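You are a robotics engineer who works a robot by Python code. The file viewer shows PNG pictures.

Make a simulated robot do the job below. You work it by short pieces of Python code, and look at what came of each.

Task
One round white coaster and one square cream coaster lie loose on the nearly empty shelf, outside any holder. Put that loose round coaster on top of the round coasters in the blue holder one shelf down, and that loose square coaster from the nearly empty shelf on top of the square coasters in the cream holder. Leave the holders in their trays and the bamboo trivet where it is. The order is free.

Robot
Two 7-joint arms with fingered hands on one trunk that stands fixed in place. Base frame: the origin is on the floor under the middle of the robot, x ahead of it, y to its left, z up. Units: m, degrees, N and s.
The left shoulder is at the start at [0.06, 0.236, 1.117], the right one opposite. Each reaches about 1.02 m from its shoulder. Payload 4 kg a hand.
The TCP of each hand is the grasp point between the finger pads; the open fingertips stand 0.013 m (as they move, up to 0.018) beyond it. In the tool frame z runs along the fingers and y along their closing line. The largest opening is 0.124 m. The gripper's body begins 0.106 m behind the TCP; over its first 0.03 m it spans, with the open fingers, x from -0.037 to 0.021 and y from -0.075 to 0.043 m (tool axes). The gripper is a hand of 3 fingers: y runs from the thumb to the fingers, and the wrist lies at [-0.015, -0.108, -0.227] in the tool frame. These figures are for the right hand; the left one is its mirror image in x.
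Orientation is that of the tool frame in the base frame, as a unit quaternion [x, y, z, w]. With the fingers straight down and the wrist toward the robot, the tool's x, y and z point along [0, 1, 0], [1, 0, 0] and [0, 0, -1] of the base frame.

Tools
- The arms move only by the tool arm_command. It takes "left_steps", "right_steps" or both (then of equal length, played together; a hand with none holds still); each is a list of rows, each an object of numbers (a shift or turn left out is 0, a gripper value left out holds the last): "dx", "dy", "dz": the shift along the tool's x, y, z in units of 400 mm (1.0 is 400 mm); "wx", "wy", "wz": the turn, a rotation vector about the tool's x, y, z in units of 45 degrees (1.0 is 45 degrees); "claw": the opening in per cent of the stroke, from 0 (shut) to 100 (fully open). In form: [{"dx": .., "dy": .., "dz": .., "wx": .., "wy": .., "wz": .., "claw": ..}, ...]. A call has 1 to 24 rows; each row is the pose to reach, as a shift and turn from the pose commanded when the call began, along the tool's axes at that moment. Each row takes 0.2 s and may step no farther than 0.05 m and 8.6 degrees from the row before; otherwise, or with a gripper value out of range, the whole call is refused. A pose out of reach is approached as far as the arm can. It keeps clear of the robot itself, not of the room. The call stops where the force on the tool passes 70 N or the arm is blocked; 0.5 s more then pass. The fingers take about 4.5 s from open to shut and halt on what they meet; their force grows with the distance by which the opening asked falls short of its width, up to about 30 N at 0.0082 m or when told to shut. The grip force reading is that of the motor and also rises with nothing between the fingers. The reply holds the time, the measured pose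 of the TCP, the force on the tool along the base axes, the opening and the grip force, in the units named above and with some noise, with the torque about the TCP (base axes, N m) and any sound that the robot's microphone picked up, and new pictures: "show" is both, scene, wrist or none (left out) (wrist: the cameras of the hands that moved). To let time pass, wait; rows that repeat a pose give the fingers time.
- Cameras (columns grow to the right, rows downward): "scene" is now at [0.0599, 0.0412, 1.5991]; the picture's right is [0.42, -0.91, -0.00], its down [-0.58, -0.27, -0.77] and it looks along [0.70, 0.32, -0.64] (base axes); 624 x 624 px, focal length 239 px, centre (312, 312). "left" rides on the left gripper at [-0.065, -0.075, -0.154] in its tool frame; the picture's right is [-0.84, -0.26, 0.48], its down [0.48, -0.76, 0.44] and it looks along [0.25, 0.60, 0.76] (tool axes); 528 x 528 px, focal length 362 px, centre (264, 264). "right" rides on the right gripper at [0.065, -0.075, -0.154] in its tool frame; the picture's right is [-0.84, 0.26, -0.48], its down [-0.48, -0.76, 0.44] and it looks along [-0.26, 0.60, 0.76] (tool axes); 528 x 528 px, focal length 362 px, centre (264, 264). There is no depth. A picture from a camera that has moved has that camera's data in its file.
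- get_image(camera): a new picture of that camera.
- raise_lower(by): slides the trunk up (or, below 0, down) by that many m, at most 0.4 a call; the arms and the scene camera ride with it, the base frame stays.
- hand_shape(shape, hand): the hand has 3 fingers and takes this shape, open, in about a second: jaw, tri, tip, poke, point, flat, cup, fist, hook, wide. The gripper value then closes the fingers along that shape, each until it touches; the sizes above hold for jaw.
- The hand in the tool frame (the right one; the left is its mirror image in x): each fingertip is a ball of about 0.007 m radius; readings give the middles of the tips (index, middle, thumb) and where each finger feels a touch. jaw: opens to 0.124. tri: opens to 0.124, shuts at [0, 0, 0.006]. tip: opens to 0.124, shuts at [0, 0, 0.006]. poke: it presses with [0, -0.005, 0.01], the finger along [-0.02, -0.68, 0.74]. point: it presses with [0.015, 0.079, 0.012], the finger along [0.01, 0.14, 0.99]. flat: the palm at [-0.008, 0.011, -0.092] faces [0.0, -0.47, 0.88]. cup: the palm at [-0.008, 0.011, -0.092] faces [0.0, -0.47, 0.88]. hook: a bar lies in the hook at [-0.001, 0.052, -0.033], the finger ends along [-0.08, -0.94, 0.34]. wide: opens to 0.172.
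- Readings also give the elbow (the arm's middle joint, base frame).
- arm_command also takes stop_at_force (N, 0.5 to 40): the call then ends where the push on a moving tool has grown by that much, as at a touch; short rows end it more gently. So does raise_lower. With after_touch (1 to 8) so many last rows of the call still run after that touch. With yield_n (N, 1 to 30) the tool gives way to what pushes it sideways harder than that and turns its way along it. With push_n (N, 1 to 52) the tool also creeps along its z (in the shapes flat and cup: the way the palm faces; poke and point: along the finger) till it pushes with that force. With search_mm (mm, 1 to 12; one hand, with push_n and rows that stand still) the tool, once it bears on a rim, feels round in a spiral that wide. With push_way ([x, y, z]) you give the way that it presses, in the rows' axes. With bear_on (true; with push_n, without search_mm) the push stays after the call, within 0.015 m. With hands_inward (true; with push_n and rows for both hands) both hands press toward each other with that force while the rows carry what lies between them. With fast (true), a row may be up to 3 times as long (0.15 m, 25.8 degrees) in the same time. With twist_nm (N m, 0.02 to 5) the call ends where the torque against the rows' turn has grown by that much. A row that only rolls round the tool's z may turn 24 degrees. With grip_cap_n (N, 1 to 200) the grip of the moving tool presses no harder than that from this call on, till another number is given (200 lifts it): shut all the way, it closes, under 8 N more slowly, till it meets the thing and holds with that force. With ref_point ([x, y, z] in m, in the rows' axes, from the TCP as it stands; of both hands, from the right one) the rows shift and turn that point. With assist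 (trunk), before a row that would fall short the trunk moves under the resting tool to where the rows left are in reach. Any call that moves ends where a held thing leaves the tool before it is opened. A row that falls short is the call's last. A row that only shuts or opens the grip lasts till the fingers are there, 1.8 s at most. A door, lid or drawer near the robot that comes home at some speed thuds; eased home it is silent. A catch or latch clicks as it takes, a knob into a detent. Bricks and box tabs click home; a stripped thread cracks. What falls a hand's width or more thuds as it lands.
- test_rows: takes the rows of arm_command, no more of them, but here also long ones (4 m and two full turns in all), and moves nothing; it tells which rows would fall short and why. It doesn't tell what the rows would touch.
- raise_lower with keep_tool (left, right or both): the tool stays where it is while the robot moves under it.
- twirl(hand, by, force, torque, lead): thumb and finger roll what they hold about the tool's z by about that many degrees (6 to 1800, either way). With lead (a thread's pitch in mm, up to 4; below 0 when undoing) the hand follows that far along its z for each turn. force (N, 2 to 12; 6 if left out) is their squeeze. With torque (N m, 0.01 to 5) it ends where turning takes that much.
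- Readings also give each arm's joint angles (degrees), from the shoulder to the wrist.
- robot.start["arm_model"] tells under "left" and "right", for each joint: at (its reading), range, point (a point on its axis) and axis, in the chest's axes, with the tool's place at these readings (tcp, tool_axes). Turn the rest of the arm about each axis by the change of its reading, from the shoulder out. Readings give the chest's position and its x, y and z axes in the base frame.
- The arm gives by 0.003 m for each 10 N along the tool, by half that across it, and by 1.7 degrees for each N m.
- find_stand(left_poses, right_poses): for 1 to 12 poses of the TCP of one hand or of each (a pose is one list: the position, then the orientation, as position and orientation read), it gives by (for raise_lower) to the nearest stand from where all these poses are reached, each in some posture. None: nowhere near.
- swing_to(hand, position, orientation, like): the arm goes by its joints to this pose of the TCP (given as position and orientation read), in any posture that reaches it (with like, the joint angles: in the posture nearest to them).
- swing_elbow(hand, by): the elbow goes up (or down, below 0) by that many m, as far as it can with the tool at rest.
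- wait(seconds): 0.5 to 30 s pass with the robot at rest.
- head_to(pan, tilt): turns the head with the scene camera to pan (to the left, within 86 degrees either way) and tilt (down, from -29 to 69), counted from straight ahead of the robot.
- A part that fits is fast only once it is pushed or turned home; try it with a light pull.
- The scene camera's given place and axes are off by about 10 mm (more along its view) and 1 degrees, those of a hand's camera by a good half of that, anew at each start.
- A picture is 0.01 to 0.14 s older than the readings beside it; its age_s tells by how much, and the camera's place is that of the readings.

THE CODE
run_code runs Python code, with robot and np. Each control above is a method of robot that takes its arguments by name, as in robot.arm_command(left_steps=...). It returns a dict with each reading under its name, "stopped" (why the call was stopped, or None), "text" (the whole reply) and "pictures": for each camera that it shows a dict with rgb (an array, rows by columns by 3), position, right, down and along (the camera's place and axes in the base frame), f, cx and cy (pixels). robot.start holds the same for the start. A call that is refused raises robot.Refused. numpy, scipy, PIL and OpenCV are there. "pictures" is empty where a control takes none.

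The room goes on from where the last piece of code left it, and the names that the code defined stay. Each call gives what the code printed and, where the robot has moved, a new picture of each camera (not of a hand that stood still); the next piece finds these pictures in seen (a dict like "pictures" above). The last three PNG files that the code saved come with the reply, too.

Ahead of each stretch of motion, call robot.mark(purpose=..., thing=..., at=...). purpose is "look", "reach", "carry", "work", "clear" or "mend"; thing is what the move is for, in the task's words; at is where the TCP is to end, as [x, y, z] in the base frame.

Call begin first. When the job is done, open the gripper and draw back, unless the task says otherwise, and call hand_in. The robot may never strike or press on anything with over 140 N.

Request:
begin()

```text
The code runs in /workdir/runs/start0.
time: 0.0
left_position: [0.5454, 0.3641, 1.175]
left_orientation: [0.707, 0.707, -0.001, -0.001]
left_wrist_force: [0.3, -0.2, 0.0]
left_wrist_torque: [0.0, 0.02, -0.01]
left_opening: 0.1237
left_gripper_force: 0.1
left_shape: jaw
left_fingertips: [[-0.0082, 0.0693, 0.0049], [0.0089, 0.0683, 0.0055], [-0.0003, -0.0691, 0.0018]]
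left_joint angles: [6.6, -3.7, 0.8, 112.6, -22.6, 33.3, 2.2]
left_elbow: [0.0737, 0.3694, 1.4903]
right_position: [0.5513, -0.1362, 1.1876]
right_orientation: [0.707, 0.707, 0.0, -0.001]
right_wrist_force: [-0.4, 0.4, 0.6]
right_wrist_torque: [-0.01, 0.01, 0.02]
right_opening: 0.1235
right_gripper_force: 0.1
right_shape: jaw
right_fingertips: [[0.0078, 0.0684, 0.0054], [-0.0094, 0.0696, 0.0046], [-0.0001, -0.0692, 0.0019]]
right_joint angles: [-28.8, 5.5, -3.7, 112.8, -47.3, 42.7, 48.9]
right_elbow: [0.1271, -0.3375, 1.4981]
trunk travel left (down, up): [-0.48, 0.11]
chest position: [0.0016, 0.0011, 1.1173]
chest axes: [[1.0, -0.0002, -0.0012], [0.0002, 1.0, -0.0004], [0.0012, 0.0004, 1.0]]
head pan, tilt: [24.8, 39.8]
at 0 s; pictures: scene, right, left
```

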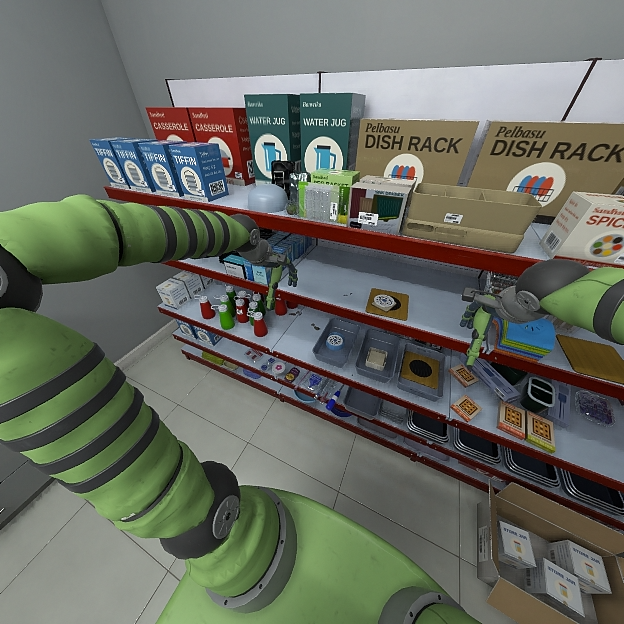

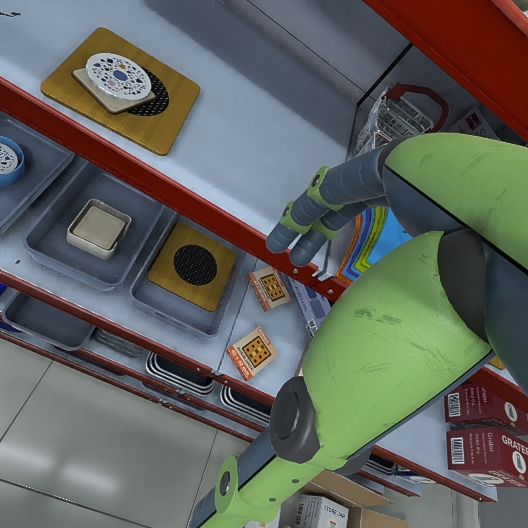

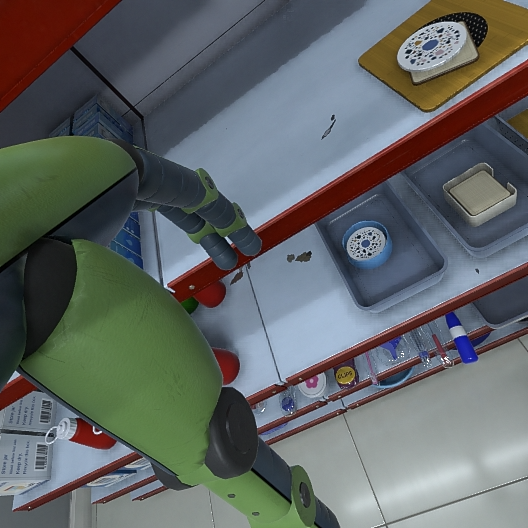

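```python
import numpy as np, cv2
from PIL import Image
S=robot.start
print(S.keys())
for k,v in S['pictures'].items():
    print(k,{a:(b if a!='rgb' else b.shape) for a,b in v.items()})
print(S['arm_model'])
def crop(pic,box,name,scale=6,grid=True):
    x0,y0,x1,y1=box
    im=pic['rgb'][y0:y1,x0:x1]
    im=cv2.resize(im,None,fx=scale,fy=scale,interpolation=cv2.INTER_CUBIC).copy()
    if grid:
        st=10 if (x1-x0)<=160 else 20
        for x in range((x0//st+1)*st,x1,st):
            X=int((x-x0+0.5)*scale); cv2.line(im,(X,0),(X,8),(255,255,0),1); cv2.putText(im,str(x),(X-12,20),0,0.4,(255,255,0),1)
        for y in range((y0//st+1)*st,y1,st):
            Y=int((y-y0+0.5)*scale); cv2.line(im,(0,Y),(8,Y),(255,255,0),1); cv2.putText(im,str(y),(10,Y+4),0,0.4,(255,255,0),1)
    Image.fromarray(im).save(name)
P0=S['pictures']
crop(P0['right'],(30,15,210,165),'a.png',6)
crop(P0['left'],(348,0,528,125),'b.png',6)
crop(P0['scene'],(300,270,460,410),'c.png',7)
```

```text
dict_keys(['stopped', 'text', 'time', 'left_position', 'left_orientation', 'left_wrist_force', 'left_wrist_torque', 'left_opening', 'left_gripper_force', 'left_shape', 'left_fingertips', 'left_joint angles', 'left_elbow', 'right_position', 'right_orientation', 'right_wrist_force', 'right_wrist_torque', 'right_opening', 'right_gripper_force', 'right_shape', 'right_fingertips', 'right_joint angles', 'right_elbow', 'trunk travel left (down, up)', 'chest position', 'chest axes', 'head pan, tilt', 'pictures', 'arm_model'])
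scene {'position': array([0.0599, 0.0412, 1.5991]), 'right': array([ 4.196e-01, -9.077e-01, -2.000e-04]), 'down': array([-0.5816, -0.2687, -0.7678]), 'along': array([ 0.6969,  0.3223, -0.6406]), 'f': 238.6, 'cx': 312.0, 'cy': 312.0, 'age_s': 0.044, 'rgb': (624, 624, 3)}
right {'position': array([ 0.4764, -0.0708,  1.3419]), 'right': array([ 0.258 , -0.8374,  0.4818]), 'down': array([-0.76  , -0.4838, -0.434 ]), 'along': array([ 0.5965, -0.2542, -0.7613]), 'f': 362.3, 'cx': 264.0, 'cy': 264.0, 'age_s': 0.037, 'rgb': (528, 528, 3)}
left {'position': array([0.4725, 0.2985, 1.3284]), 'right': array([-0.2566, -0.8385, -0.4808]), 'down': array([-0.76  ,  0.4823, -0.4357]), 'along': array([ 0.5972,  0.2535, -0.761 ]), 'f': 362.3, 'cx': 264.0, 'cy': 264.0, 'age_s': 0.05, 'rgb': (528, 528, 3)}
{'left': {'at': [6.57, -3.69, 0.78, 112.65, -22.61, 33.25, 2.22], 'range': [[-129.0, 129.0], [-84.0, 118.0], [-147.0, 147.0], [2.0, 147.0], [-164.0, 164.0], [-115.0, 115.0], [-172.0, 172.0]], 'point': [[0.0588, 0.1762, -0.1612], [0.0586, 0.2352, 0.0005], [0.0509, 0.2751, 0.1126], [0.0717, 0.3729, 0.3752], [0.1963, 0.3843, 0.3697], [0.434, 0.3789, 0.2846], [0.4762, 0.3789, 0.2287]], 'axis': [[-0.0012, 0.3425, 0.9395], [-0.1141, 0.9333, -0.3404], [0.0651, -0.3349, -0.94], [-0.1005, 0.935, -0.3401], [-0.9413, 0.0214, 0.3369], [0.0311, 0.9992, 0.0236], [-0.6029, 0.0, 0.7978]], 'slides': [False, False, False, False, False, False, False], 'tcp': [0.5419, 0.3638, 0.058], 'tool_axes': [[0.0002, 1.0, 0.0002], [1.0, -0.0002, 0.0013], [0.0013, 0.0002, -1.0]]}, 'right': {'at': [-28.81, 5.53, -3.73, 112.81, -47.32, 42.69, 48.9], 'range': [[-129.0, 129.0], [-84.0, 118.0], [-147.0, 147.0], [2.0, 147.0], [-164.0, 164.0], [-115.0, 115.0], [-172.0, 172.0]], 'point': [[0.0588, -0.1769, -0.1614], [0.0586, -0.236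, 0.0003], [0.0686, -0.2716, 0.1137], [0.1272, -0.3376, 0.3805], [0.2388, -0.2812, 0.378], [0.4406, -0.1521, 0.2978], [0.4828, -0.152, 0.242]], 'axis': [[0.0012, 0.3433, -0.9393], [-0.4823, 0.823, 0.3002], [0.0833, -0.298, 0.9509], [-0.4246, 0.8527, 0.3044], [0.7987, 0.5111, -0.3175], [-0.6013, 0.6576, -0.4539], [0.6028, 0.0005, -0.7979]], 'slides': [False, False, False, False, False, False, False], 'tcp': [0.5485, -0.1368, 0.0713], 'tool_axes': [[0.0, 1.0, 0.0006], [1.0, 0.0, 0.0013], [0.0013, 0.0006, -1.0]]}}
at 0 s; pictures: a.png, b.png, c.png
```

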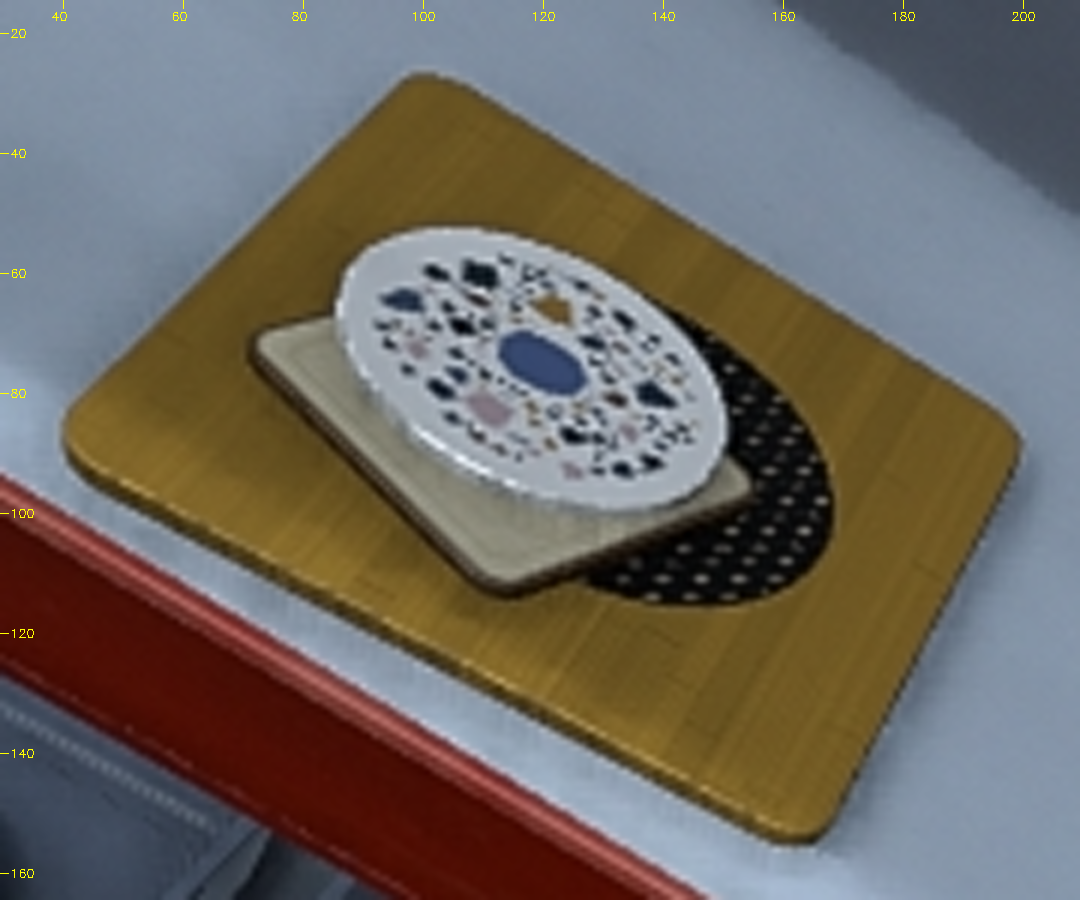

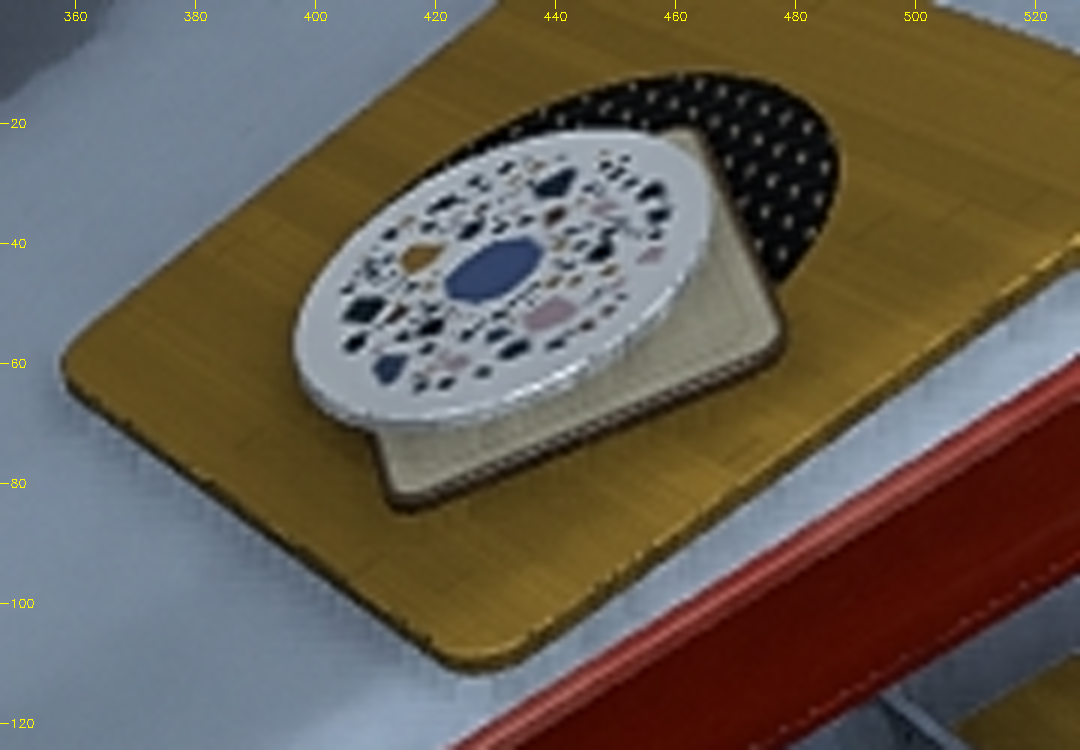

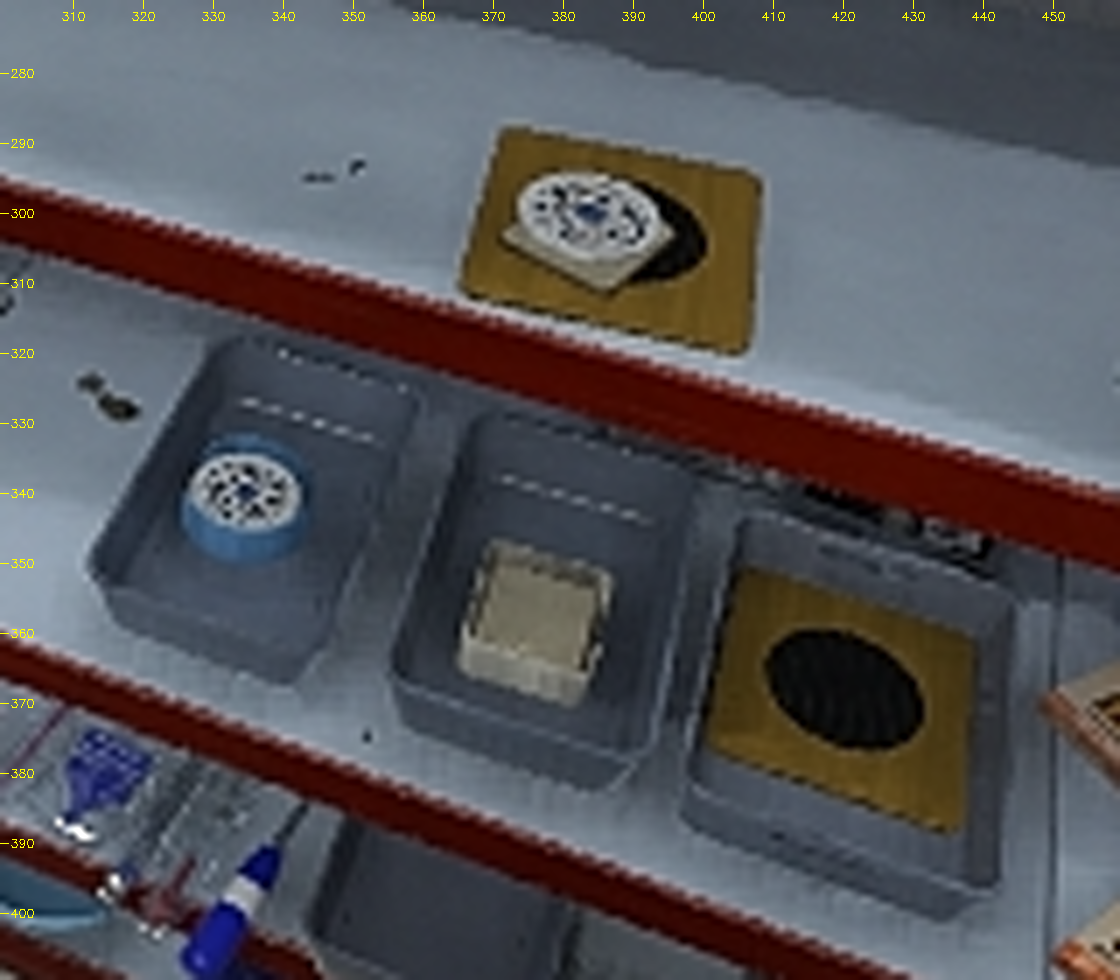

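```python
def avg(cam,n=8):
    ps=[]
    for i in range(n):
        r=robot.get_image(camera=cam)
        ps.append(r['pictures'][cam])
    p=dict(ps[-1]); p['rgb']=np.mean([q['rgb'].astype(float) for q in ps],0).round().astype(np.uint8)
    for k in ['position','right','down','along']:
        p[k]=np.mean([q[k] for q in ps],0)
    return p
A0={c:avg(c,4) for c in ['scene','left','right']}
for k,v in A0.items():
    print(k,{a:(b if a!='rgb' else b.shape) for a,b in v.items()})
crop(A0['right'],(55,185,145,270),'a.png',11)
crop(A0['left'],(432,150,528,240),'b.png',11)
crop(A0['left'],(325,205,410,285),'c.png',11)
```

```text
scene {'position': array([0.0599, 0.0412, 1.5991]), 'right': array([ 4.196e-01, -9.077e-01, -2.000e-04]), 'down': array([-0.5816, -0.2687, -0.7678]), 'along': array([ 0.6969,  0.3223, -0.6406]), 'f': 238.6, 'cx': 312.0, 'cy': 312.0, 'age_s': 0.044, 'rgb': (624, 624, 3)}
left {'position': array([0.4725, 0.2985, 1.3284]), 'right': array([-0.2566, -0.8385, -0.4808]), 'down': array([-0.76  ,  0.4823, -0.4357]), 'along': array([ 0.5972,  0.2535, -0.761 ]), 'f': 362.3, 'cx': 264.0, 'cy': 264.0, 'age_s': 0.05, 'rgb': (528, 528, 3)}
right {'position': array([ 0.4764, -0.0708,  1.3419]), 'right': array([ 0.258 , -0.8374,  0.4818]), 'down': array([-0.76  , -0.4838, -0.434 ]), 'along': array([ 0.5965, -0.2542, -0.7613]), 'f': 362.3, 'cx': 264.0, 'cy': 264.0, 'age_s': 0.037, 'rgb': (528, 528, 3)}
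at 0 s; pictures: a.png, b.png, c.png
```

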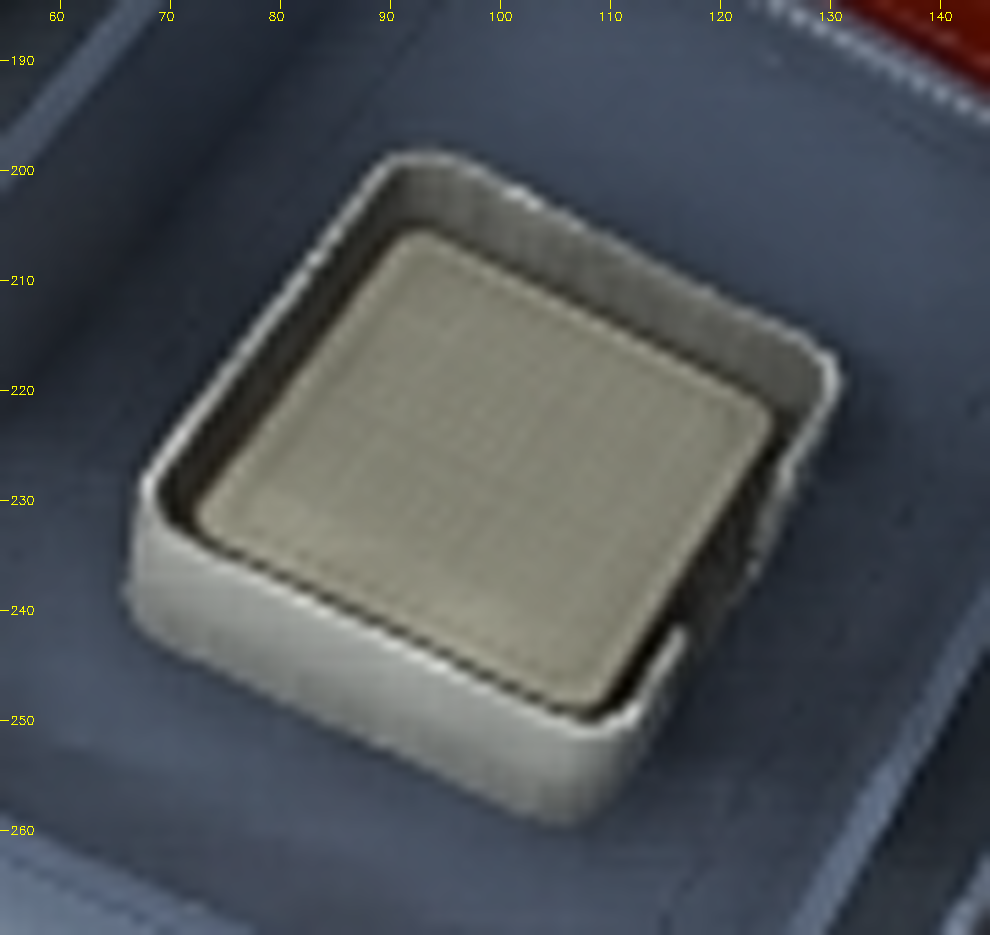

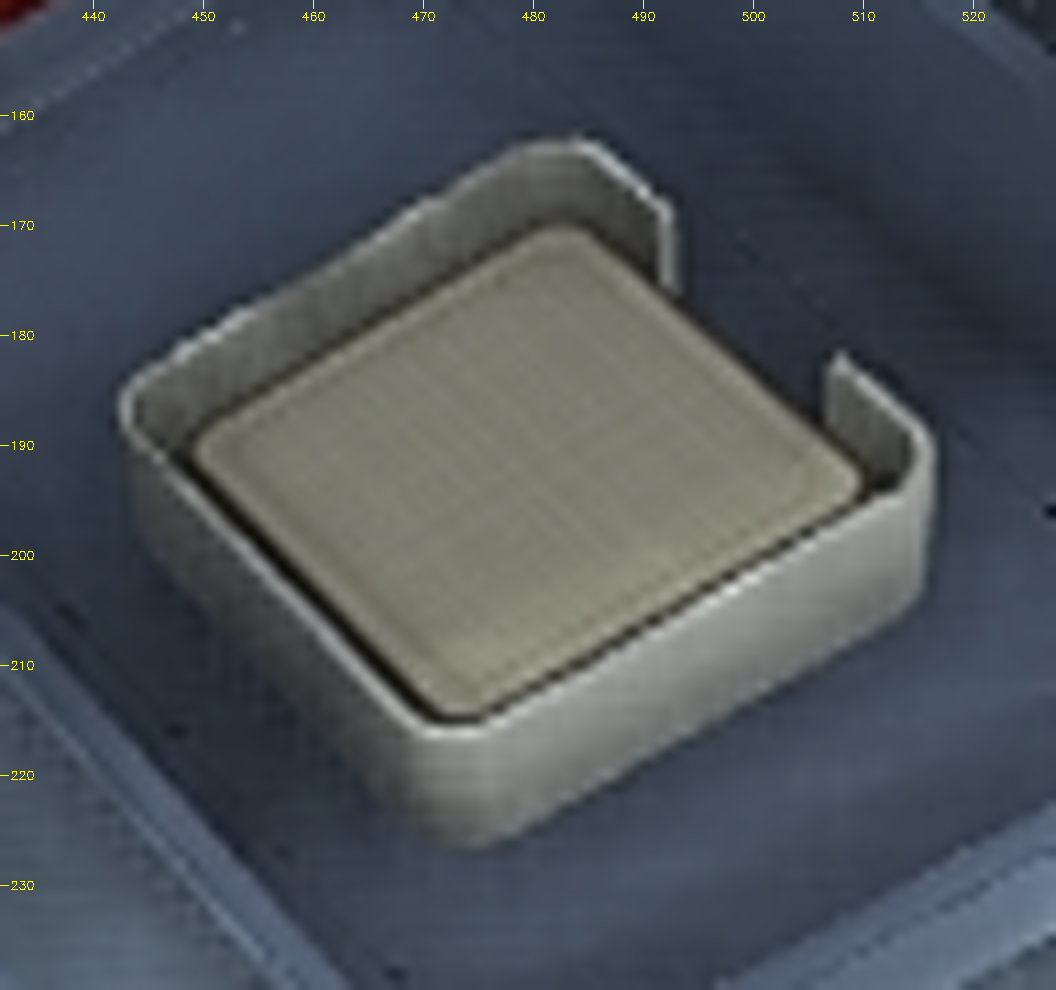

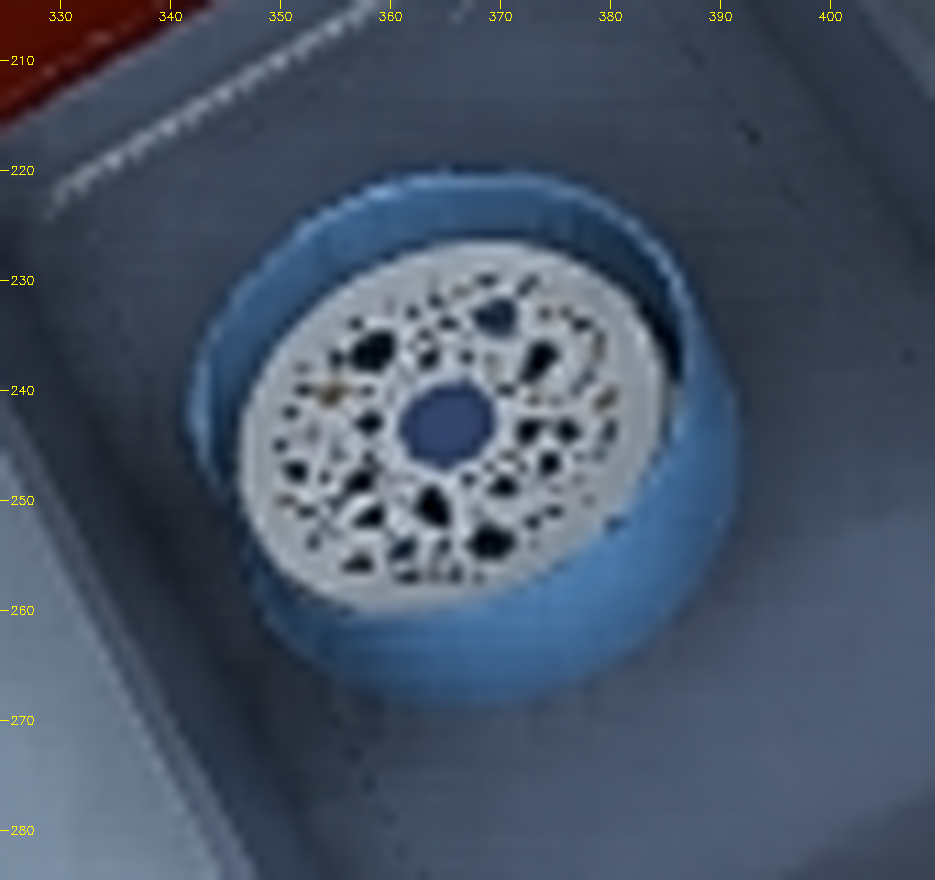

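```python
from scipy.spatial.transform import Rotation as Rot, Slerp
from scipy.optimize import least_squares
np.set_printoptions(precision=4,suppress=True,linewidth=160)
def ray(p,u,v):
    d=np.array(p['along'])+np.array(p['right'])*(u-p['cx'])/p['f']+np.array(p['down'])*(v-p['cy'])/p['f']
    return np.array(p['position']),d/np.linalg.norm(d)
def proj(p,X):
    d=np.atleast_2d(X)-p['position']
    z=d@p['along']
    return np.squeeze(np.stack([p['cx']+p['f']*(d@p['right'])/z,p['cy']+p['f']*(d@p['down'])/z],-1))
def tri(obs):
    A=np.zeros((3,3));b=np.zeros(3)
    for p,(u,v) in obs:
        o,d=ray(p,u,v);M=np.eye(3)-np.outer(d,d);A+=M;b+=M@o
    X=np.linalg.solve(A,b)
    return X,[np.round(proj(p,X)-uv,1) for p,uv in obs]
def onz(p,u,v,z):
    o,d=ray(p,u,v);return o+d*(z-o[2])/d[2]
R_=lambda X,Y:(30+X/6,15+Y/6)
L_=lambda X,Y:(348+X/6,Y/6)
S_=lambda X,Y:(300+X/7,270+Y/7)
R2=lambda X,Y:(55+X/11,185+Y/11)
L2=lambda X,Y:(432+X/11,150+Y/11)
L3=lambda X,Y:(325+X/11,205+Y/11)
C={
'rc':dict(right=R_(542,363),left=L_(494,270),scene=S_(591,213)),
'pink':dict(right=R_(489,407),left=L_(549,314)),
'orange':dict(right=R_(553,309),left=L_(421,258)),
'd1':dict(right=R_(479,273),left=L_(364,310)),
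'd2':dict(right=R_(653,394),left=L_(555,183)),
'b1':dict(right=R_(403,299),left=L_(390,369)),
'sqFL':dict(right=R_(255,342),left=L_(402,495),scene=S_(503,235)),
'sqFR':dict(right=R_(503,584),left=L_(778,338),scene=S_(609,291)),
'trFL':dict(right=R_(65,440),left=L_(478,662),scene=S_(461,292)),
'trBL':dict(right=R_(422,73),left=L_(63,362),scene=S_(503,129)),
'hFL':dict(right=R2(150,495),left=L2(445,733)),
'hFR':dict(right=R2(605,728),left=L2(926,460)),
'hBL':dict(right=R2(415,157),left=L2(125,405)),
'hBR':dict(right=R2(832,368),left=L2(565,143)),
'hN1':dict(right=R2(680,628),left=L2(840,358)),
'hc':dict(right=R2(487,467),left=L2(527,460),scene=S_(538,612)),
'bc':dict(left=L3(448,425),scene=S_(246,491)),
}
for k,o in C.items():
    print(k,*tri([(P0[c],uv) for c,uv in o.items() if c!='scene' or len(o)==2]), '| scene', (np.round(proj(P0['scene'],tri([(P0[c],uv) for c,uv in o.items() if c!='scene' or len(o)==2])[0])-o['scene'],1) if 'scene' in o else ''))
crop(P0['right'],(0,0,528,528),'a.png',2)
crop(P0['left'],(0,0,528,528),'b.png',2)
crop(P0['scene'],(200,150,624,480),'c.png',3)
```

```text
rc [0.9236 0.0944 0.98  ] [array([ 0.8, -1.8]), array([0.9, 1.8])] | scene [1.4 1.9]
pink [0.9004 0.0949 0.9802] [array([ 0.8, -1.7]), array([0.9, 1.7])] | scene 
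orange [0.9423 0.1015 0.9798] [array([ 0.7, -1.7]), array([0.9, 1.7])] | scene 
d1 [0.938  0.1176 0.98  ] [array([ 0.7, -1.7]), array([0.9, 1.6])] | scene 
d2 [0.9361 0.073  0.9806] [array([ 0.8, -1.9]), array([1., 2.])] | scene 
b1 [0.9153 0.1234 0.9799] [array([ 0.7, -1.6]), array([0.9, 1.6])] | scene 
sqFL [0.8836 0.1384 0.9744] [array([ 0.8, -1.8]), array([1. , 1.7])] | scene [1.2 2.4]
sqFR [0.8609 0.0693 0.9746] [array([ 0.9, -1.9]), array([1.1, 2. ])] | scene [1.6 1.9]
trFL [0.8349 0.1491 0.9678] [array([ 0.7, -1.5]), array([0.8, 1.4])] | scene [1.5 1.5]
trBL [1.0044 0.1667 0.9691] [array([ 0.6, -1.7]), array([0.8, 1.5])] | scene [1.3 2.1]
hFL [0.8468 0.0988 0.6575] [array([ 0.3, -0.5]), array([0.4, 0.5])] | scene 
hFR [0.8493 0.0151 0.6567] [array([ 0.6, -1. ]), array([0.8, 1.1])] | scene 
hBL [0.9403 0.1019 0.6535] [array([ 0.6, -1. ]), array([0.7, 1. ])] | scene 
hBR [0.9416 0.0185 0.6568] [array([ 0.5, -0.9]), array([0.6, 0.9])] | scene 
hN1 [0.8732 0.0139 0.6593] [array([ 0.5, -0.9]), array([0.7, 1. ])] | scene 
hc [0.8879 0.0584 0.6535] [array([ 0.6, -1.1]), array([0.8, 1.1])] | scene [1.8 2.7]
bc [0.8847 0.2915 0.6968] [array([ 0.1, -0.4]), array([-0.1,  0.1])] | scene [-0.1  0.1]
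at 0 s; pictures: a.png, b.png, c.png
```

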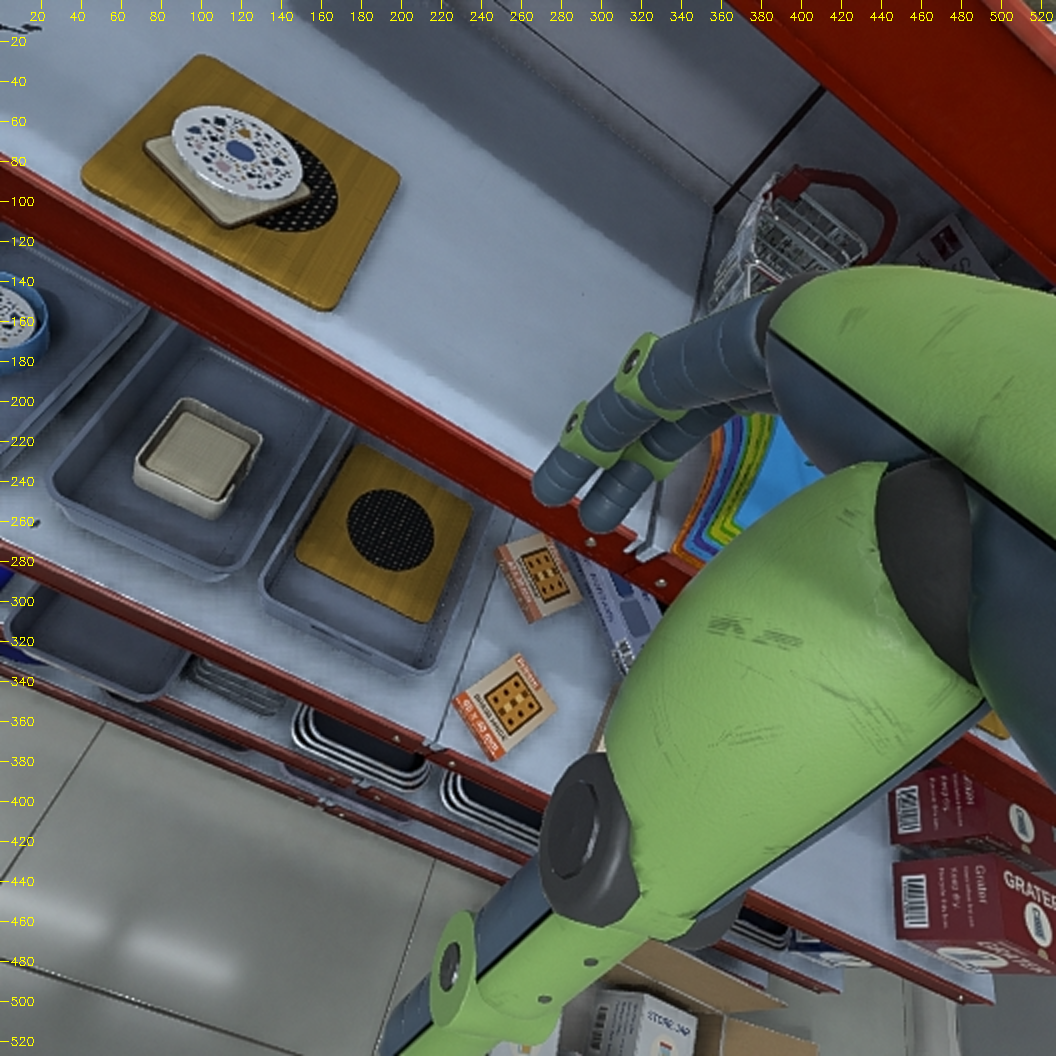

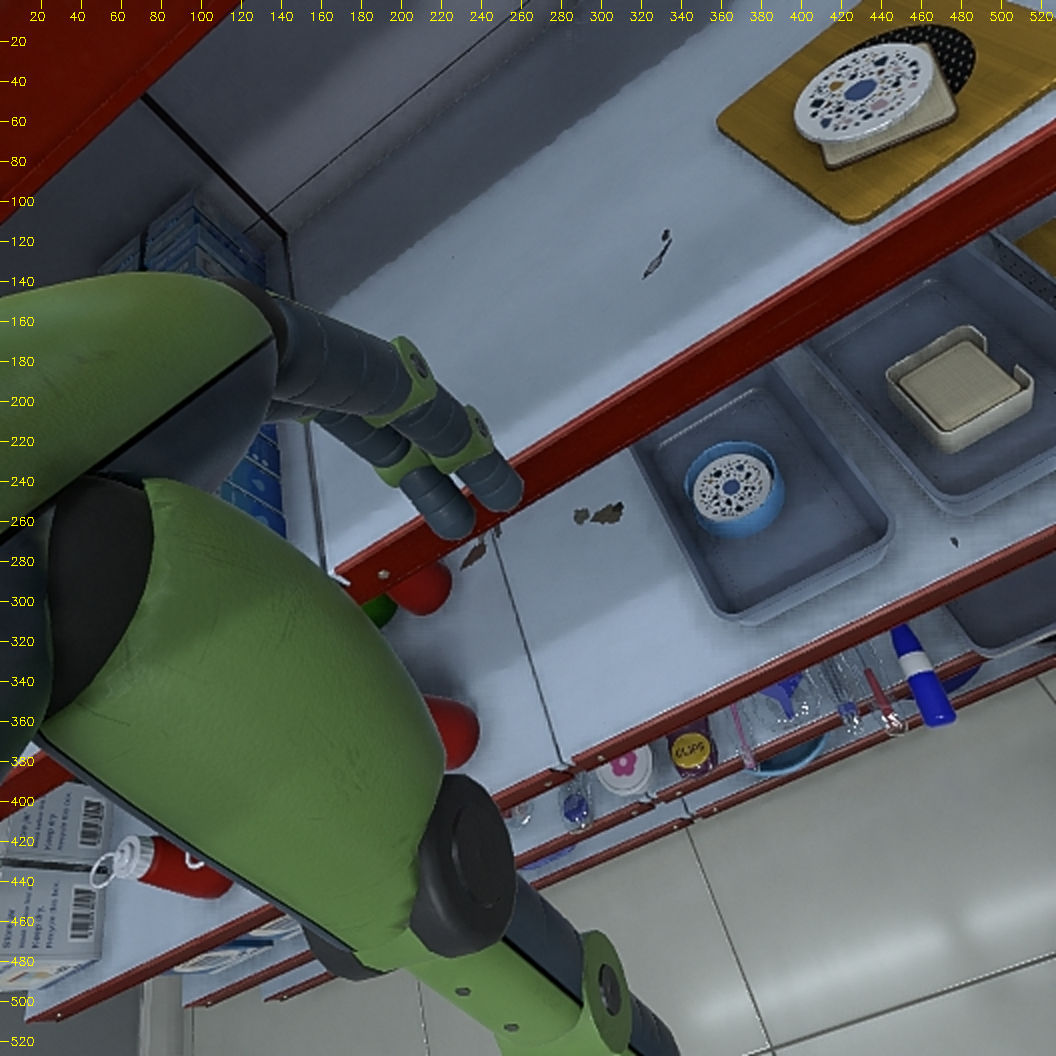

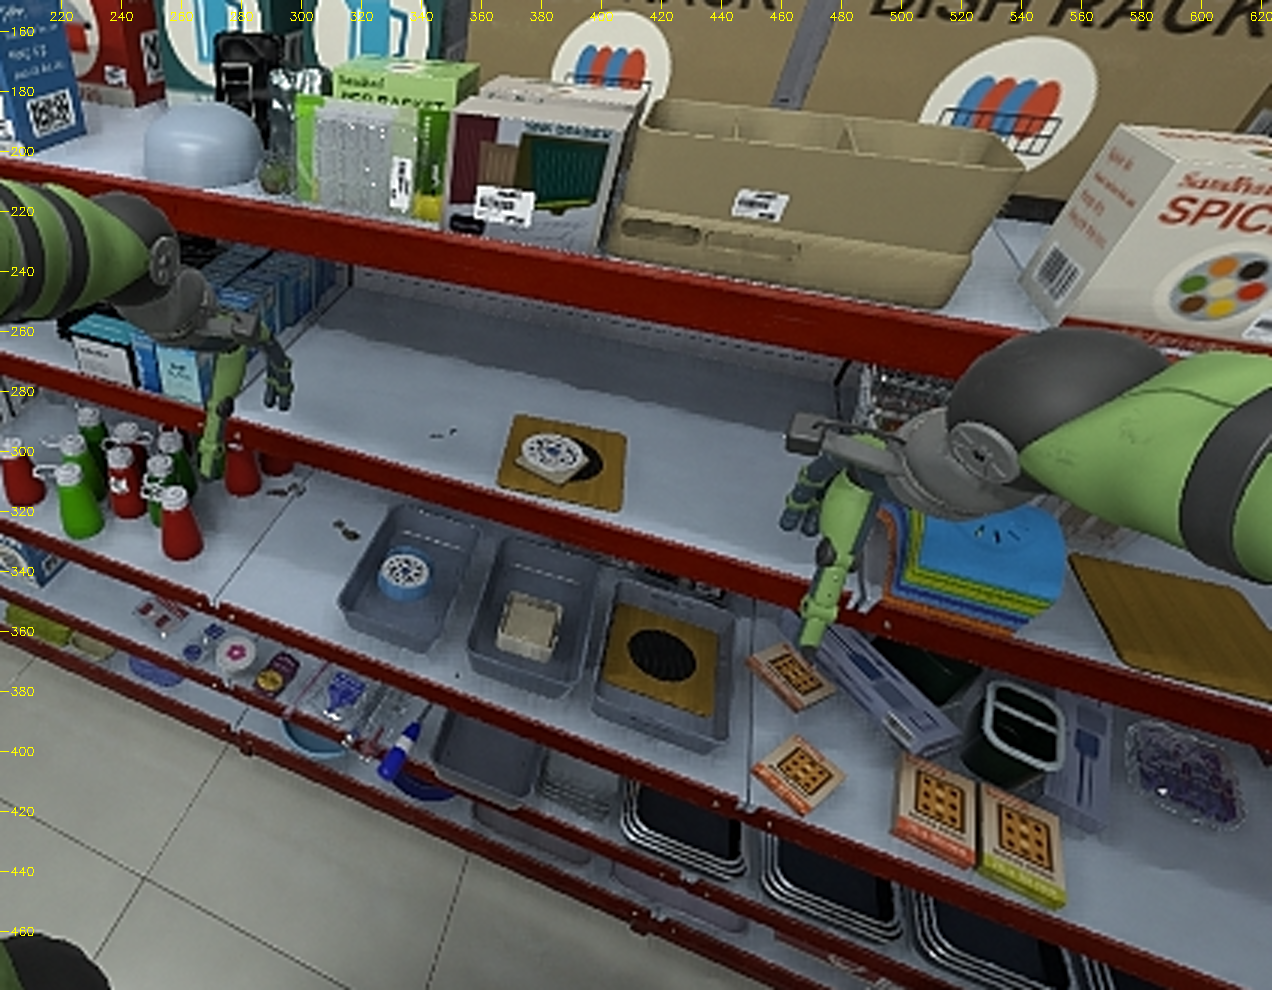

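```python
def pose(r,h): return np.array(r[h+'_position']),Rot.from_quat(r[h+'_orientation'])
def tipsW(r,h):
    p,R=pose(r,h); return p+R.apply(np.array(r[h+'_fingertips']))
def crop(pic,box,name,scale=6,pts=(),lines=(),circ=(),gain=1.0,ret=False):
    x0,y0,x1,y1=box
    im=pic['rgb'][y0:y1,x0:x1]
    im=cv2.resize(im,None,fx=scale,fy=scale,interpolation=cv2.INTER_CUBIC).copy()
    if gain!=1: im=np.clip(im.astype(float)*gain,0,255).astype(np.uint8)
    st=10 if (x1-x0)<=160 else (20 if (x1-x0)<=330 else 40)
    for x in range((x0//st+1)*st,x1,st):
        X=int((x-x0)*scale); cv2.line(im,(X,0),(X,8),(255,255,0),1); cv2.putText(im,str(x),(X-12,20),0,0.4,(255,255,0),1)
    for y in range((y0//st+1)*st,y1,st):
        Y=int((y-y0)*scale); cv2.line(im,(0,Y),(8,Y),(255,255,0),1); cv2.putText(im,str(y),(10,Y+4),0,0.4,(255,255,0),1)
    f=lambda uv:(int(round((uv[0]-x0)*scale-.5)),int(round((uv[1]-y0)*scale-.5)))
    for uv in pts: cv2.circle(im,f(uv),2,(255,0,255),-1)
    for uv,r in circ: cv2.circle(im,f(uv),int(r*scale),(255,0,255),1)
    for L in lines:
        for a,b in zip(L[:-1],L[1:]): cv2.line(im,f(a),f(b),(255,0,255),1)
    if name: Image.fromarray(im).save(name)
    if ret: return im
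def tipc(p,T): return [(proj(p,t),0.007*p['f']/((t-p['position'])@p['along'])) for t in T]
a=crop(P0['right'],(250,200,330,280),None,7,circ=tipc(P0['right'],tipsW(S,'right')),gain=1.5,ret=True)
b=crop(P0['left'],(195,200,275,280),None,7,circ=tipc(P0['left'],tipsW(S,'left')),gain=1.5,ret=True)
Image.fromarray(np.hstack([a,b])).save('a.png')
a=crop(P0['scene'],(440,280,510,380),None,8,circ=tipc(P0['scene'],tipsW(S,'right')),gain=1.5,ret=True)
b=crop(P0['scene'],(245,225,315,325),None,8,circ=tipc(P0['scene'],tipsW(S,'left')),gain=1.5,ret=True)
Image.fromarray(np.hstack([a,b])).save('b.png')
for h in ['right','left']: print(h,proj(P0[h],tipsW(S,h)),proj(P0['scene'],tipsW(S,h)))
```

```text
right [[277.4172 244.8981]
 [301.3086 256.604 ]
 [214.7173 512.0903]] [[465.9947 327.9003]
 [473.7733 329.3684]
 [472.8873 368.8118]]
left [[250.1554 245.3639]
 [228.1302 260.6855]
 [313.793  518.6705]] [[295.4953 287.7064]
 [290.6554 286.767 ]
 [269.7735 311.2837]]
at 0 s; pictures: a.png, b.png
```

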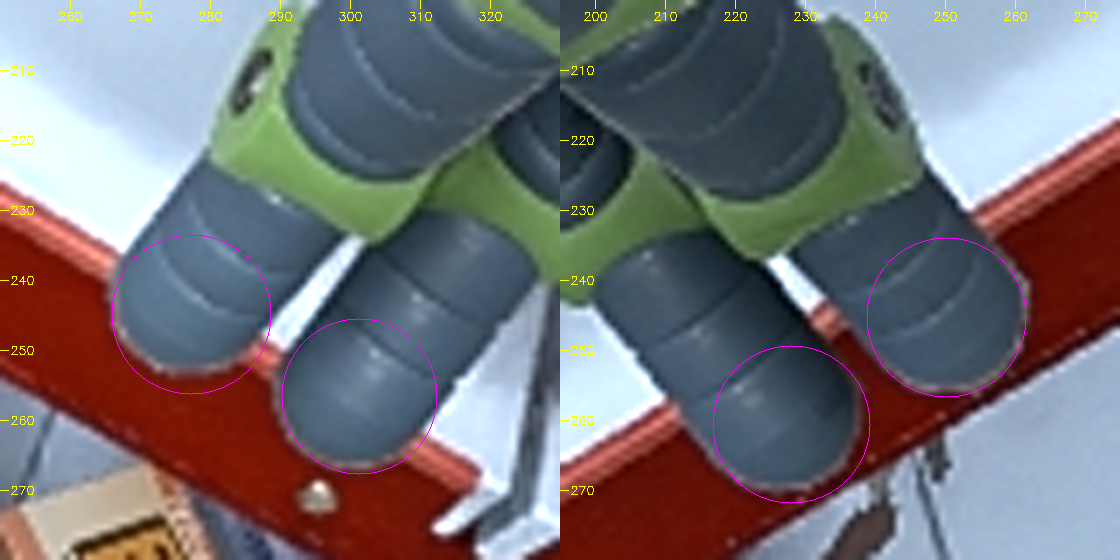

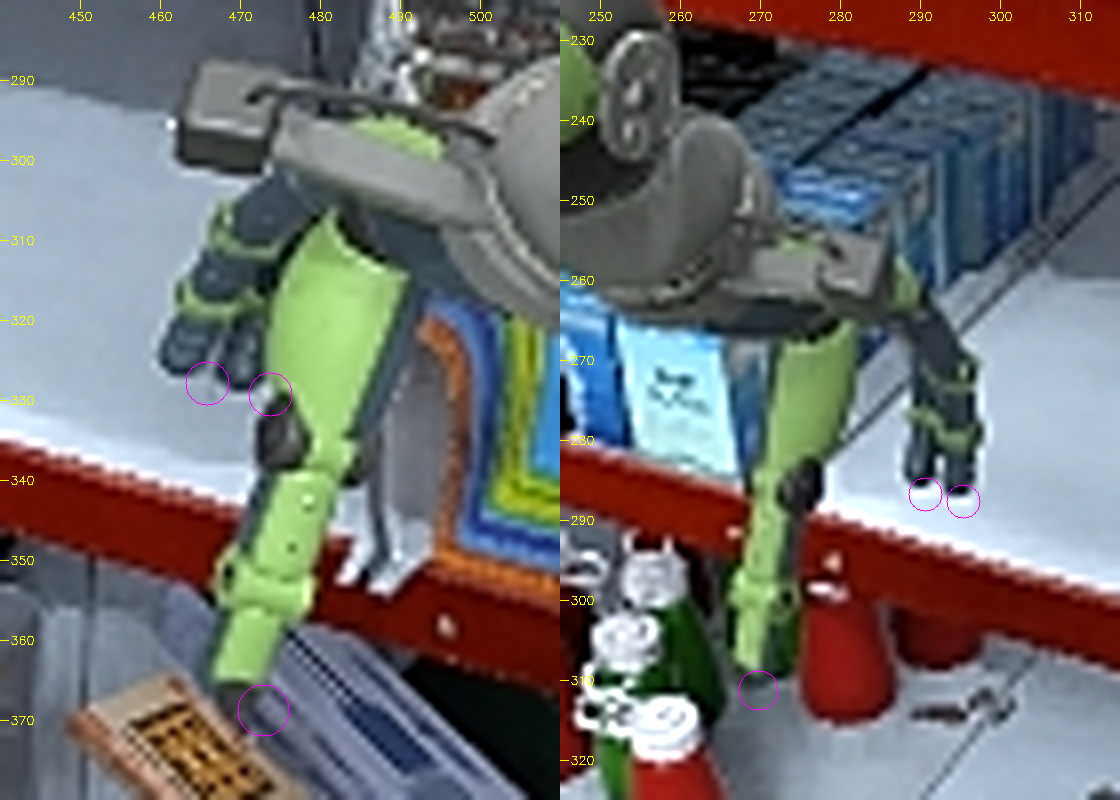

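```python
def montage(items,name,half=14,scale=10,cols=4,gain=1.3):
    ims=[]
    for p,(u,v) in items:
        H,W=p['rgb'].shape[:2]
        x0=int(np.clip(u-half,0,W-2*half));y0=int(np.clip(v-half,0,H-2*half))
        im=crop(p,(x0,y0,x0+2*half,y0+2*half),None,scale,pts=[(u,v)],gain=gain,ret=True)
        cv2.putText(im,f"{len(ims)}:{u:.1f},{v:.1f}",(40,2*half*scale-6),0,0.5,(0,255,0),1)
        ims.append(im)
    while len(ims)%cols: ims.append(np.zeros_like(ims[0]))
    Image.fromarray(np.vstack([np.hstack(ims[i:i+cols]) for i in range(0,len(ims),cols)])).save(name)
r,l,s=P0['right'],P0['left'],P0['scene']
montage([(r,(330.5,291.6)),(s,(495.7,358.1)),(l,(192,287.3)),(s,(279,295.2)),
(l,(333,117.5)),(s,(351,293.7)),(r,(15,14)),(l,(326.5,132)),
(l,(477.3,271)),(s,(352.5,375.2)),(r,(18,261.5)),(l,(290.7,258)),
(s,(313,324.7)),(r,(198.3,369)),(r,(226,381.6)),(s,(438.7,417.7))],'a.png')
crop(r,(0,120,80,200),'b.png',10,gain=1.3)
```

```text
at 0 s; pictures: a.png, b.png
```

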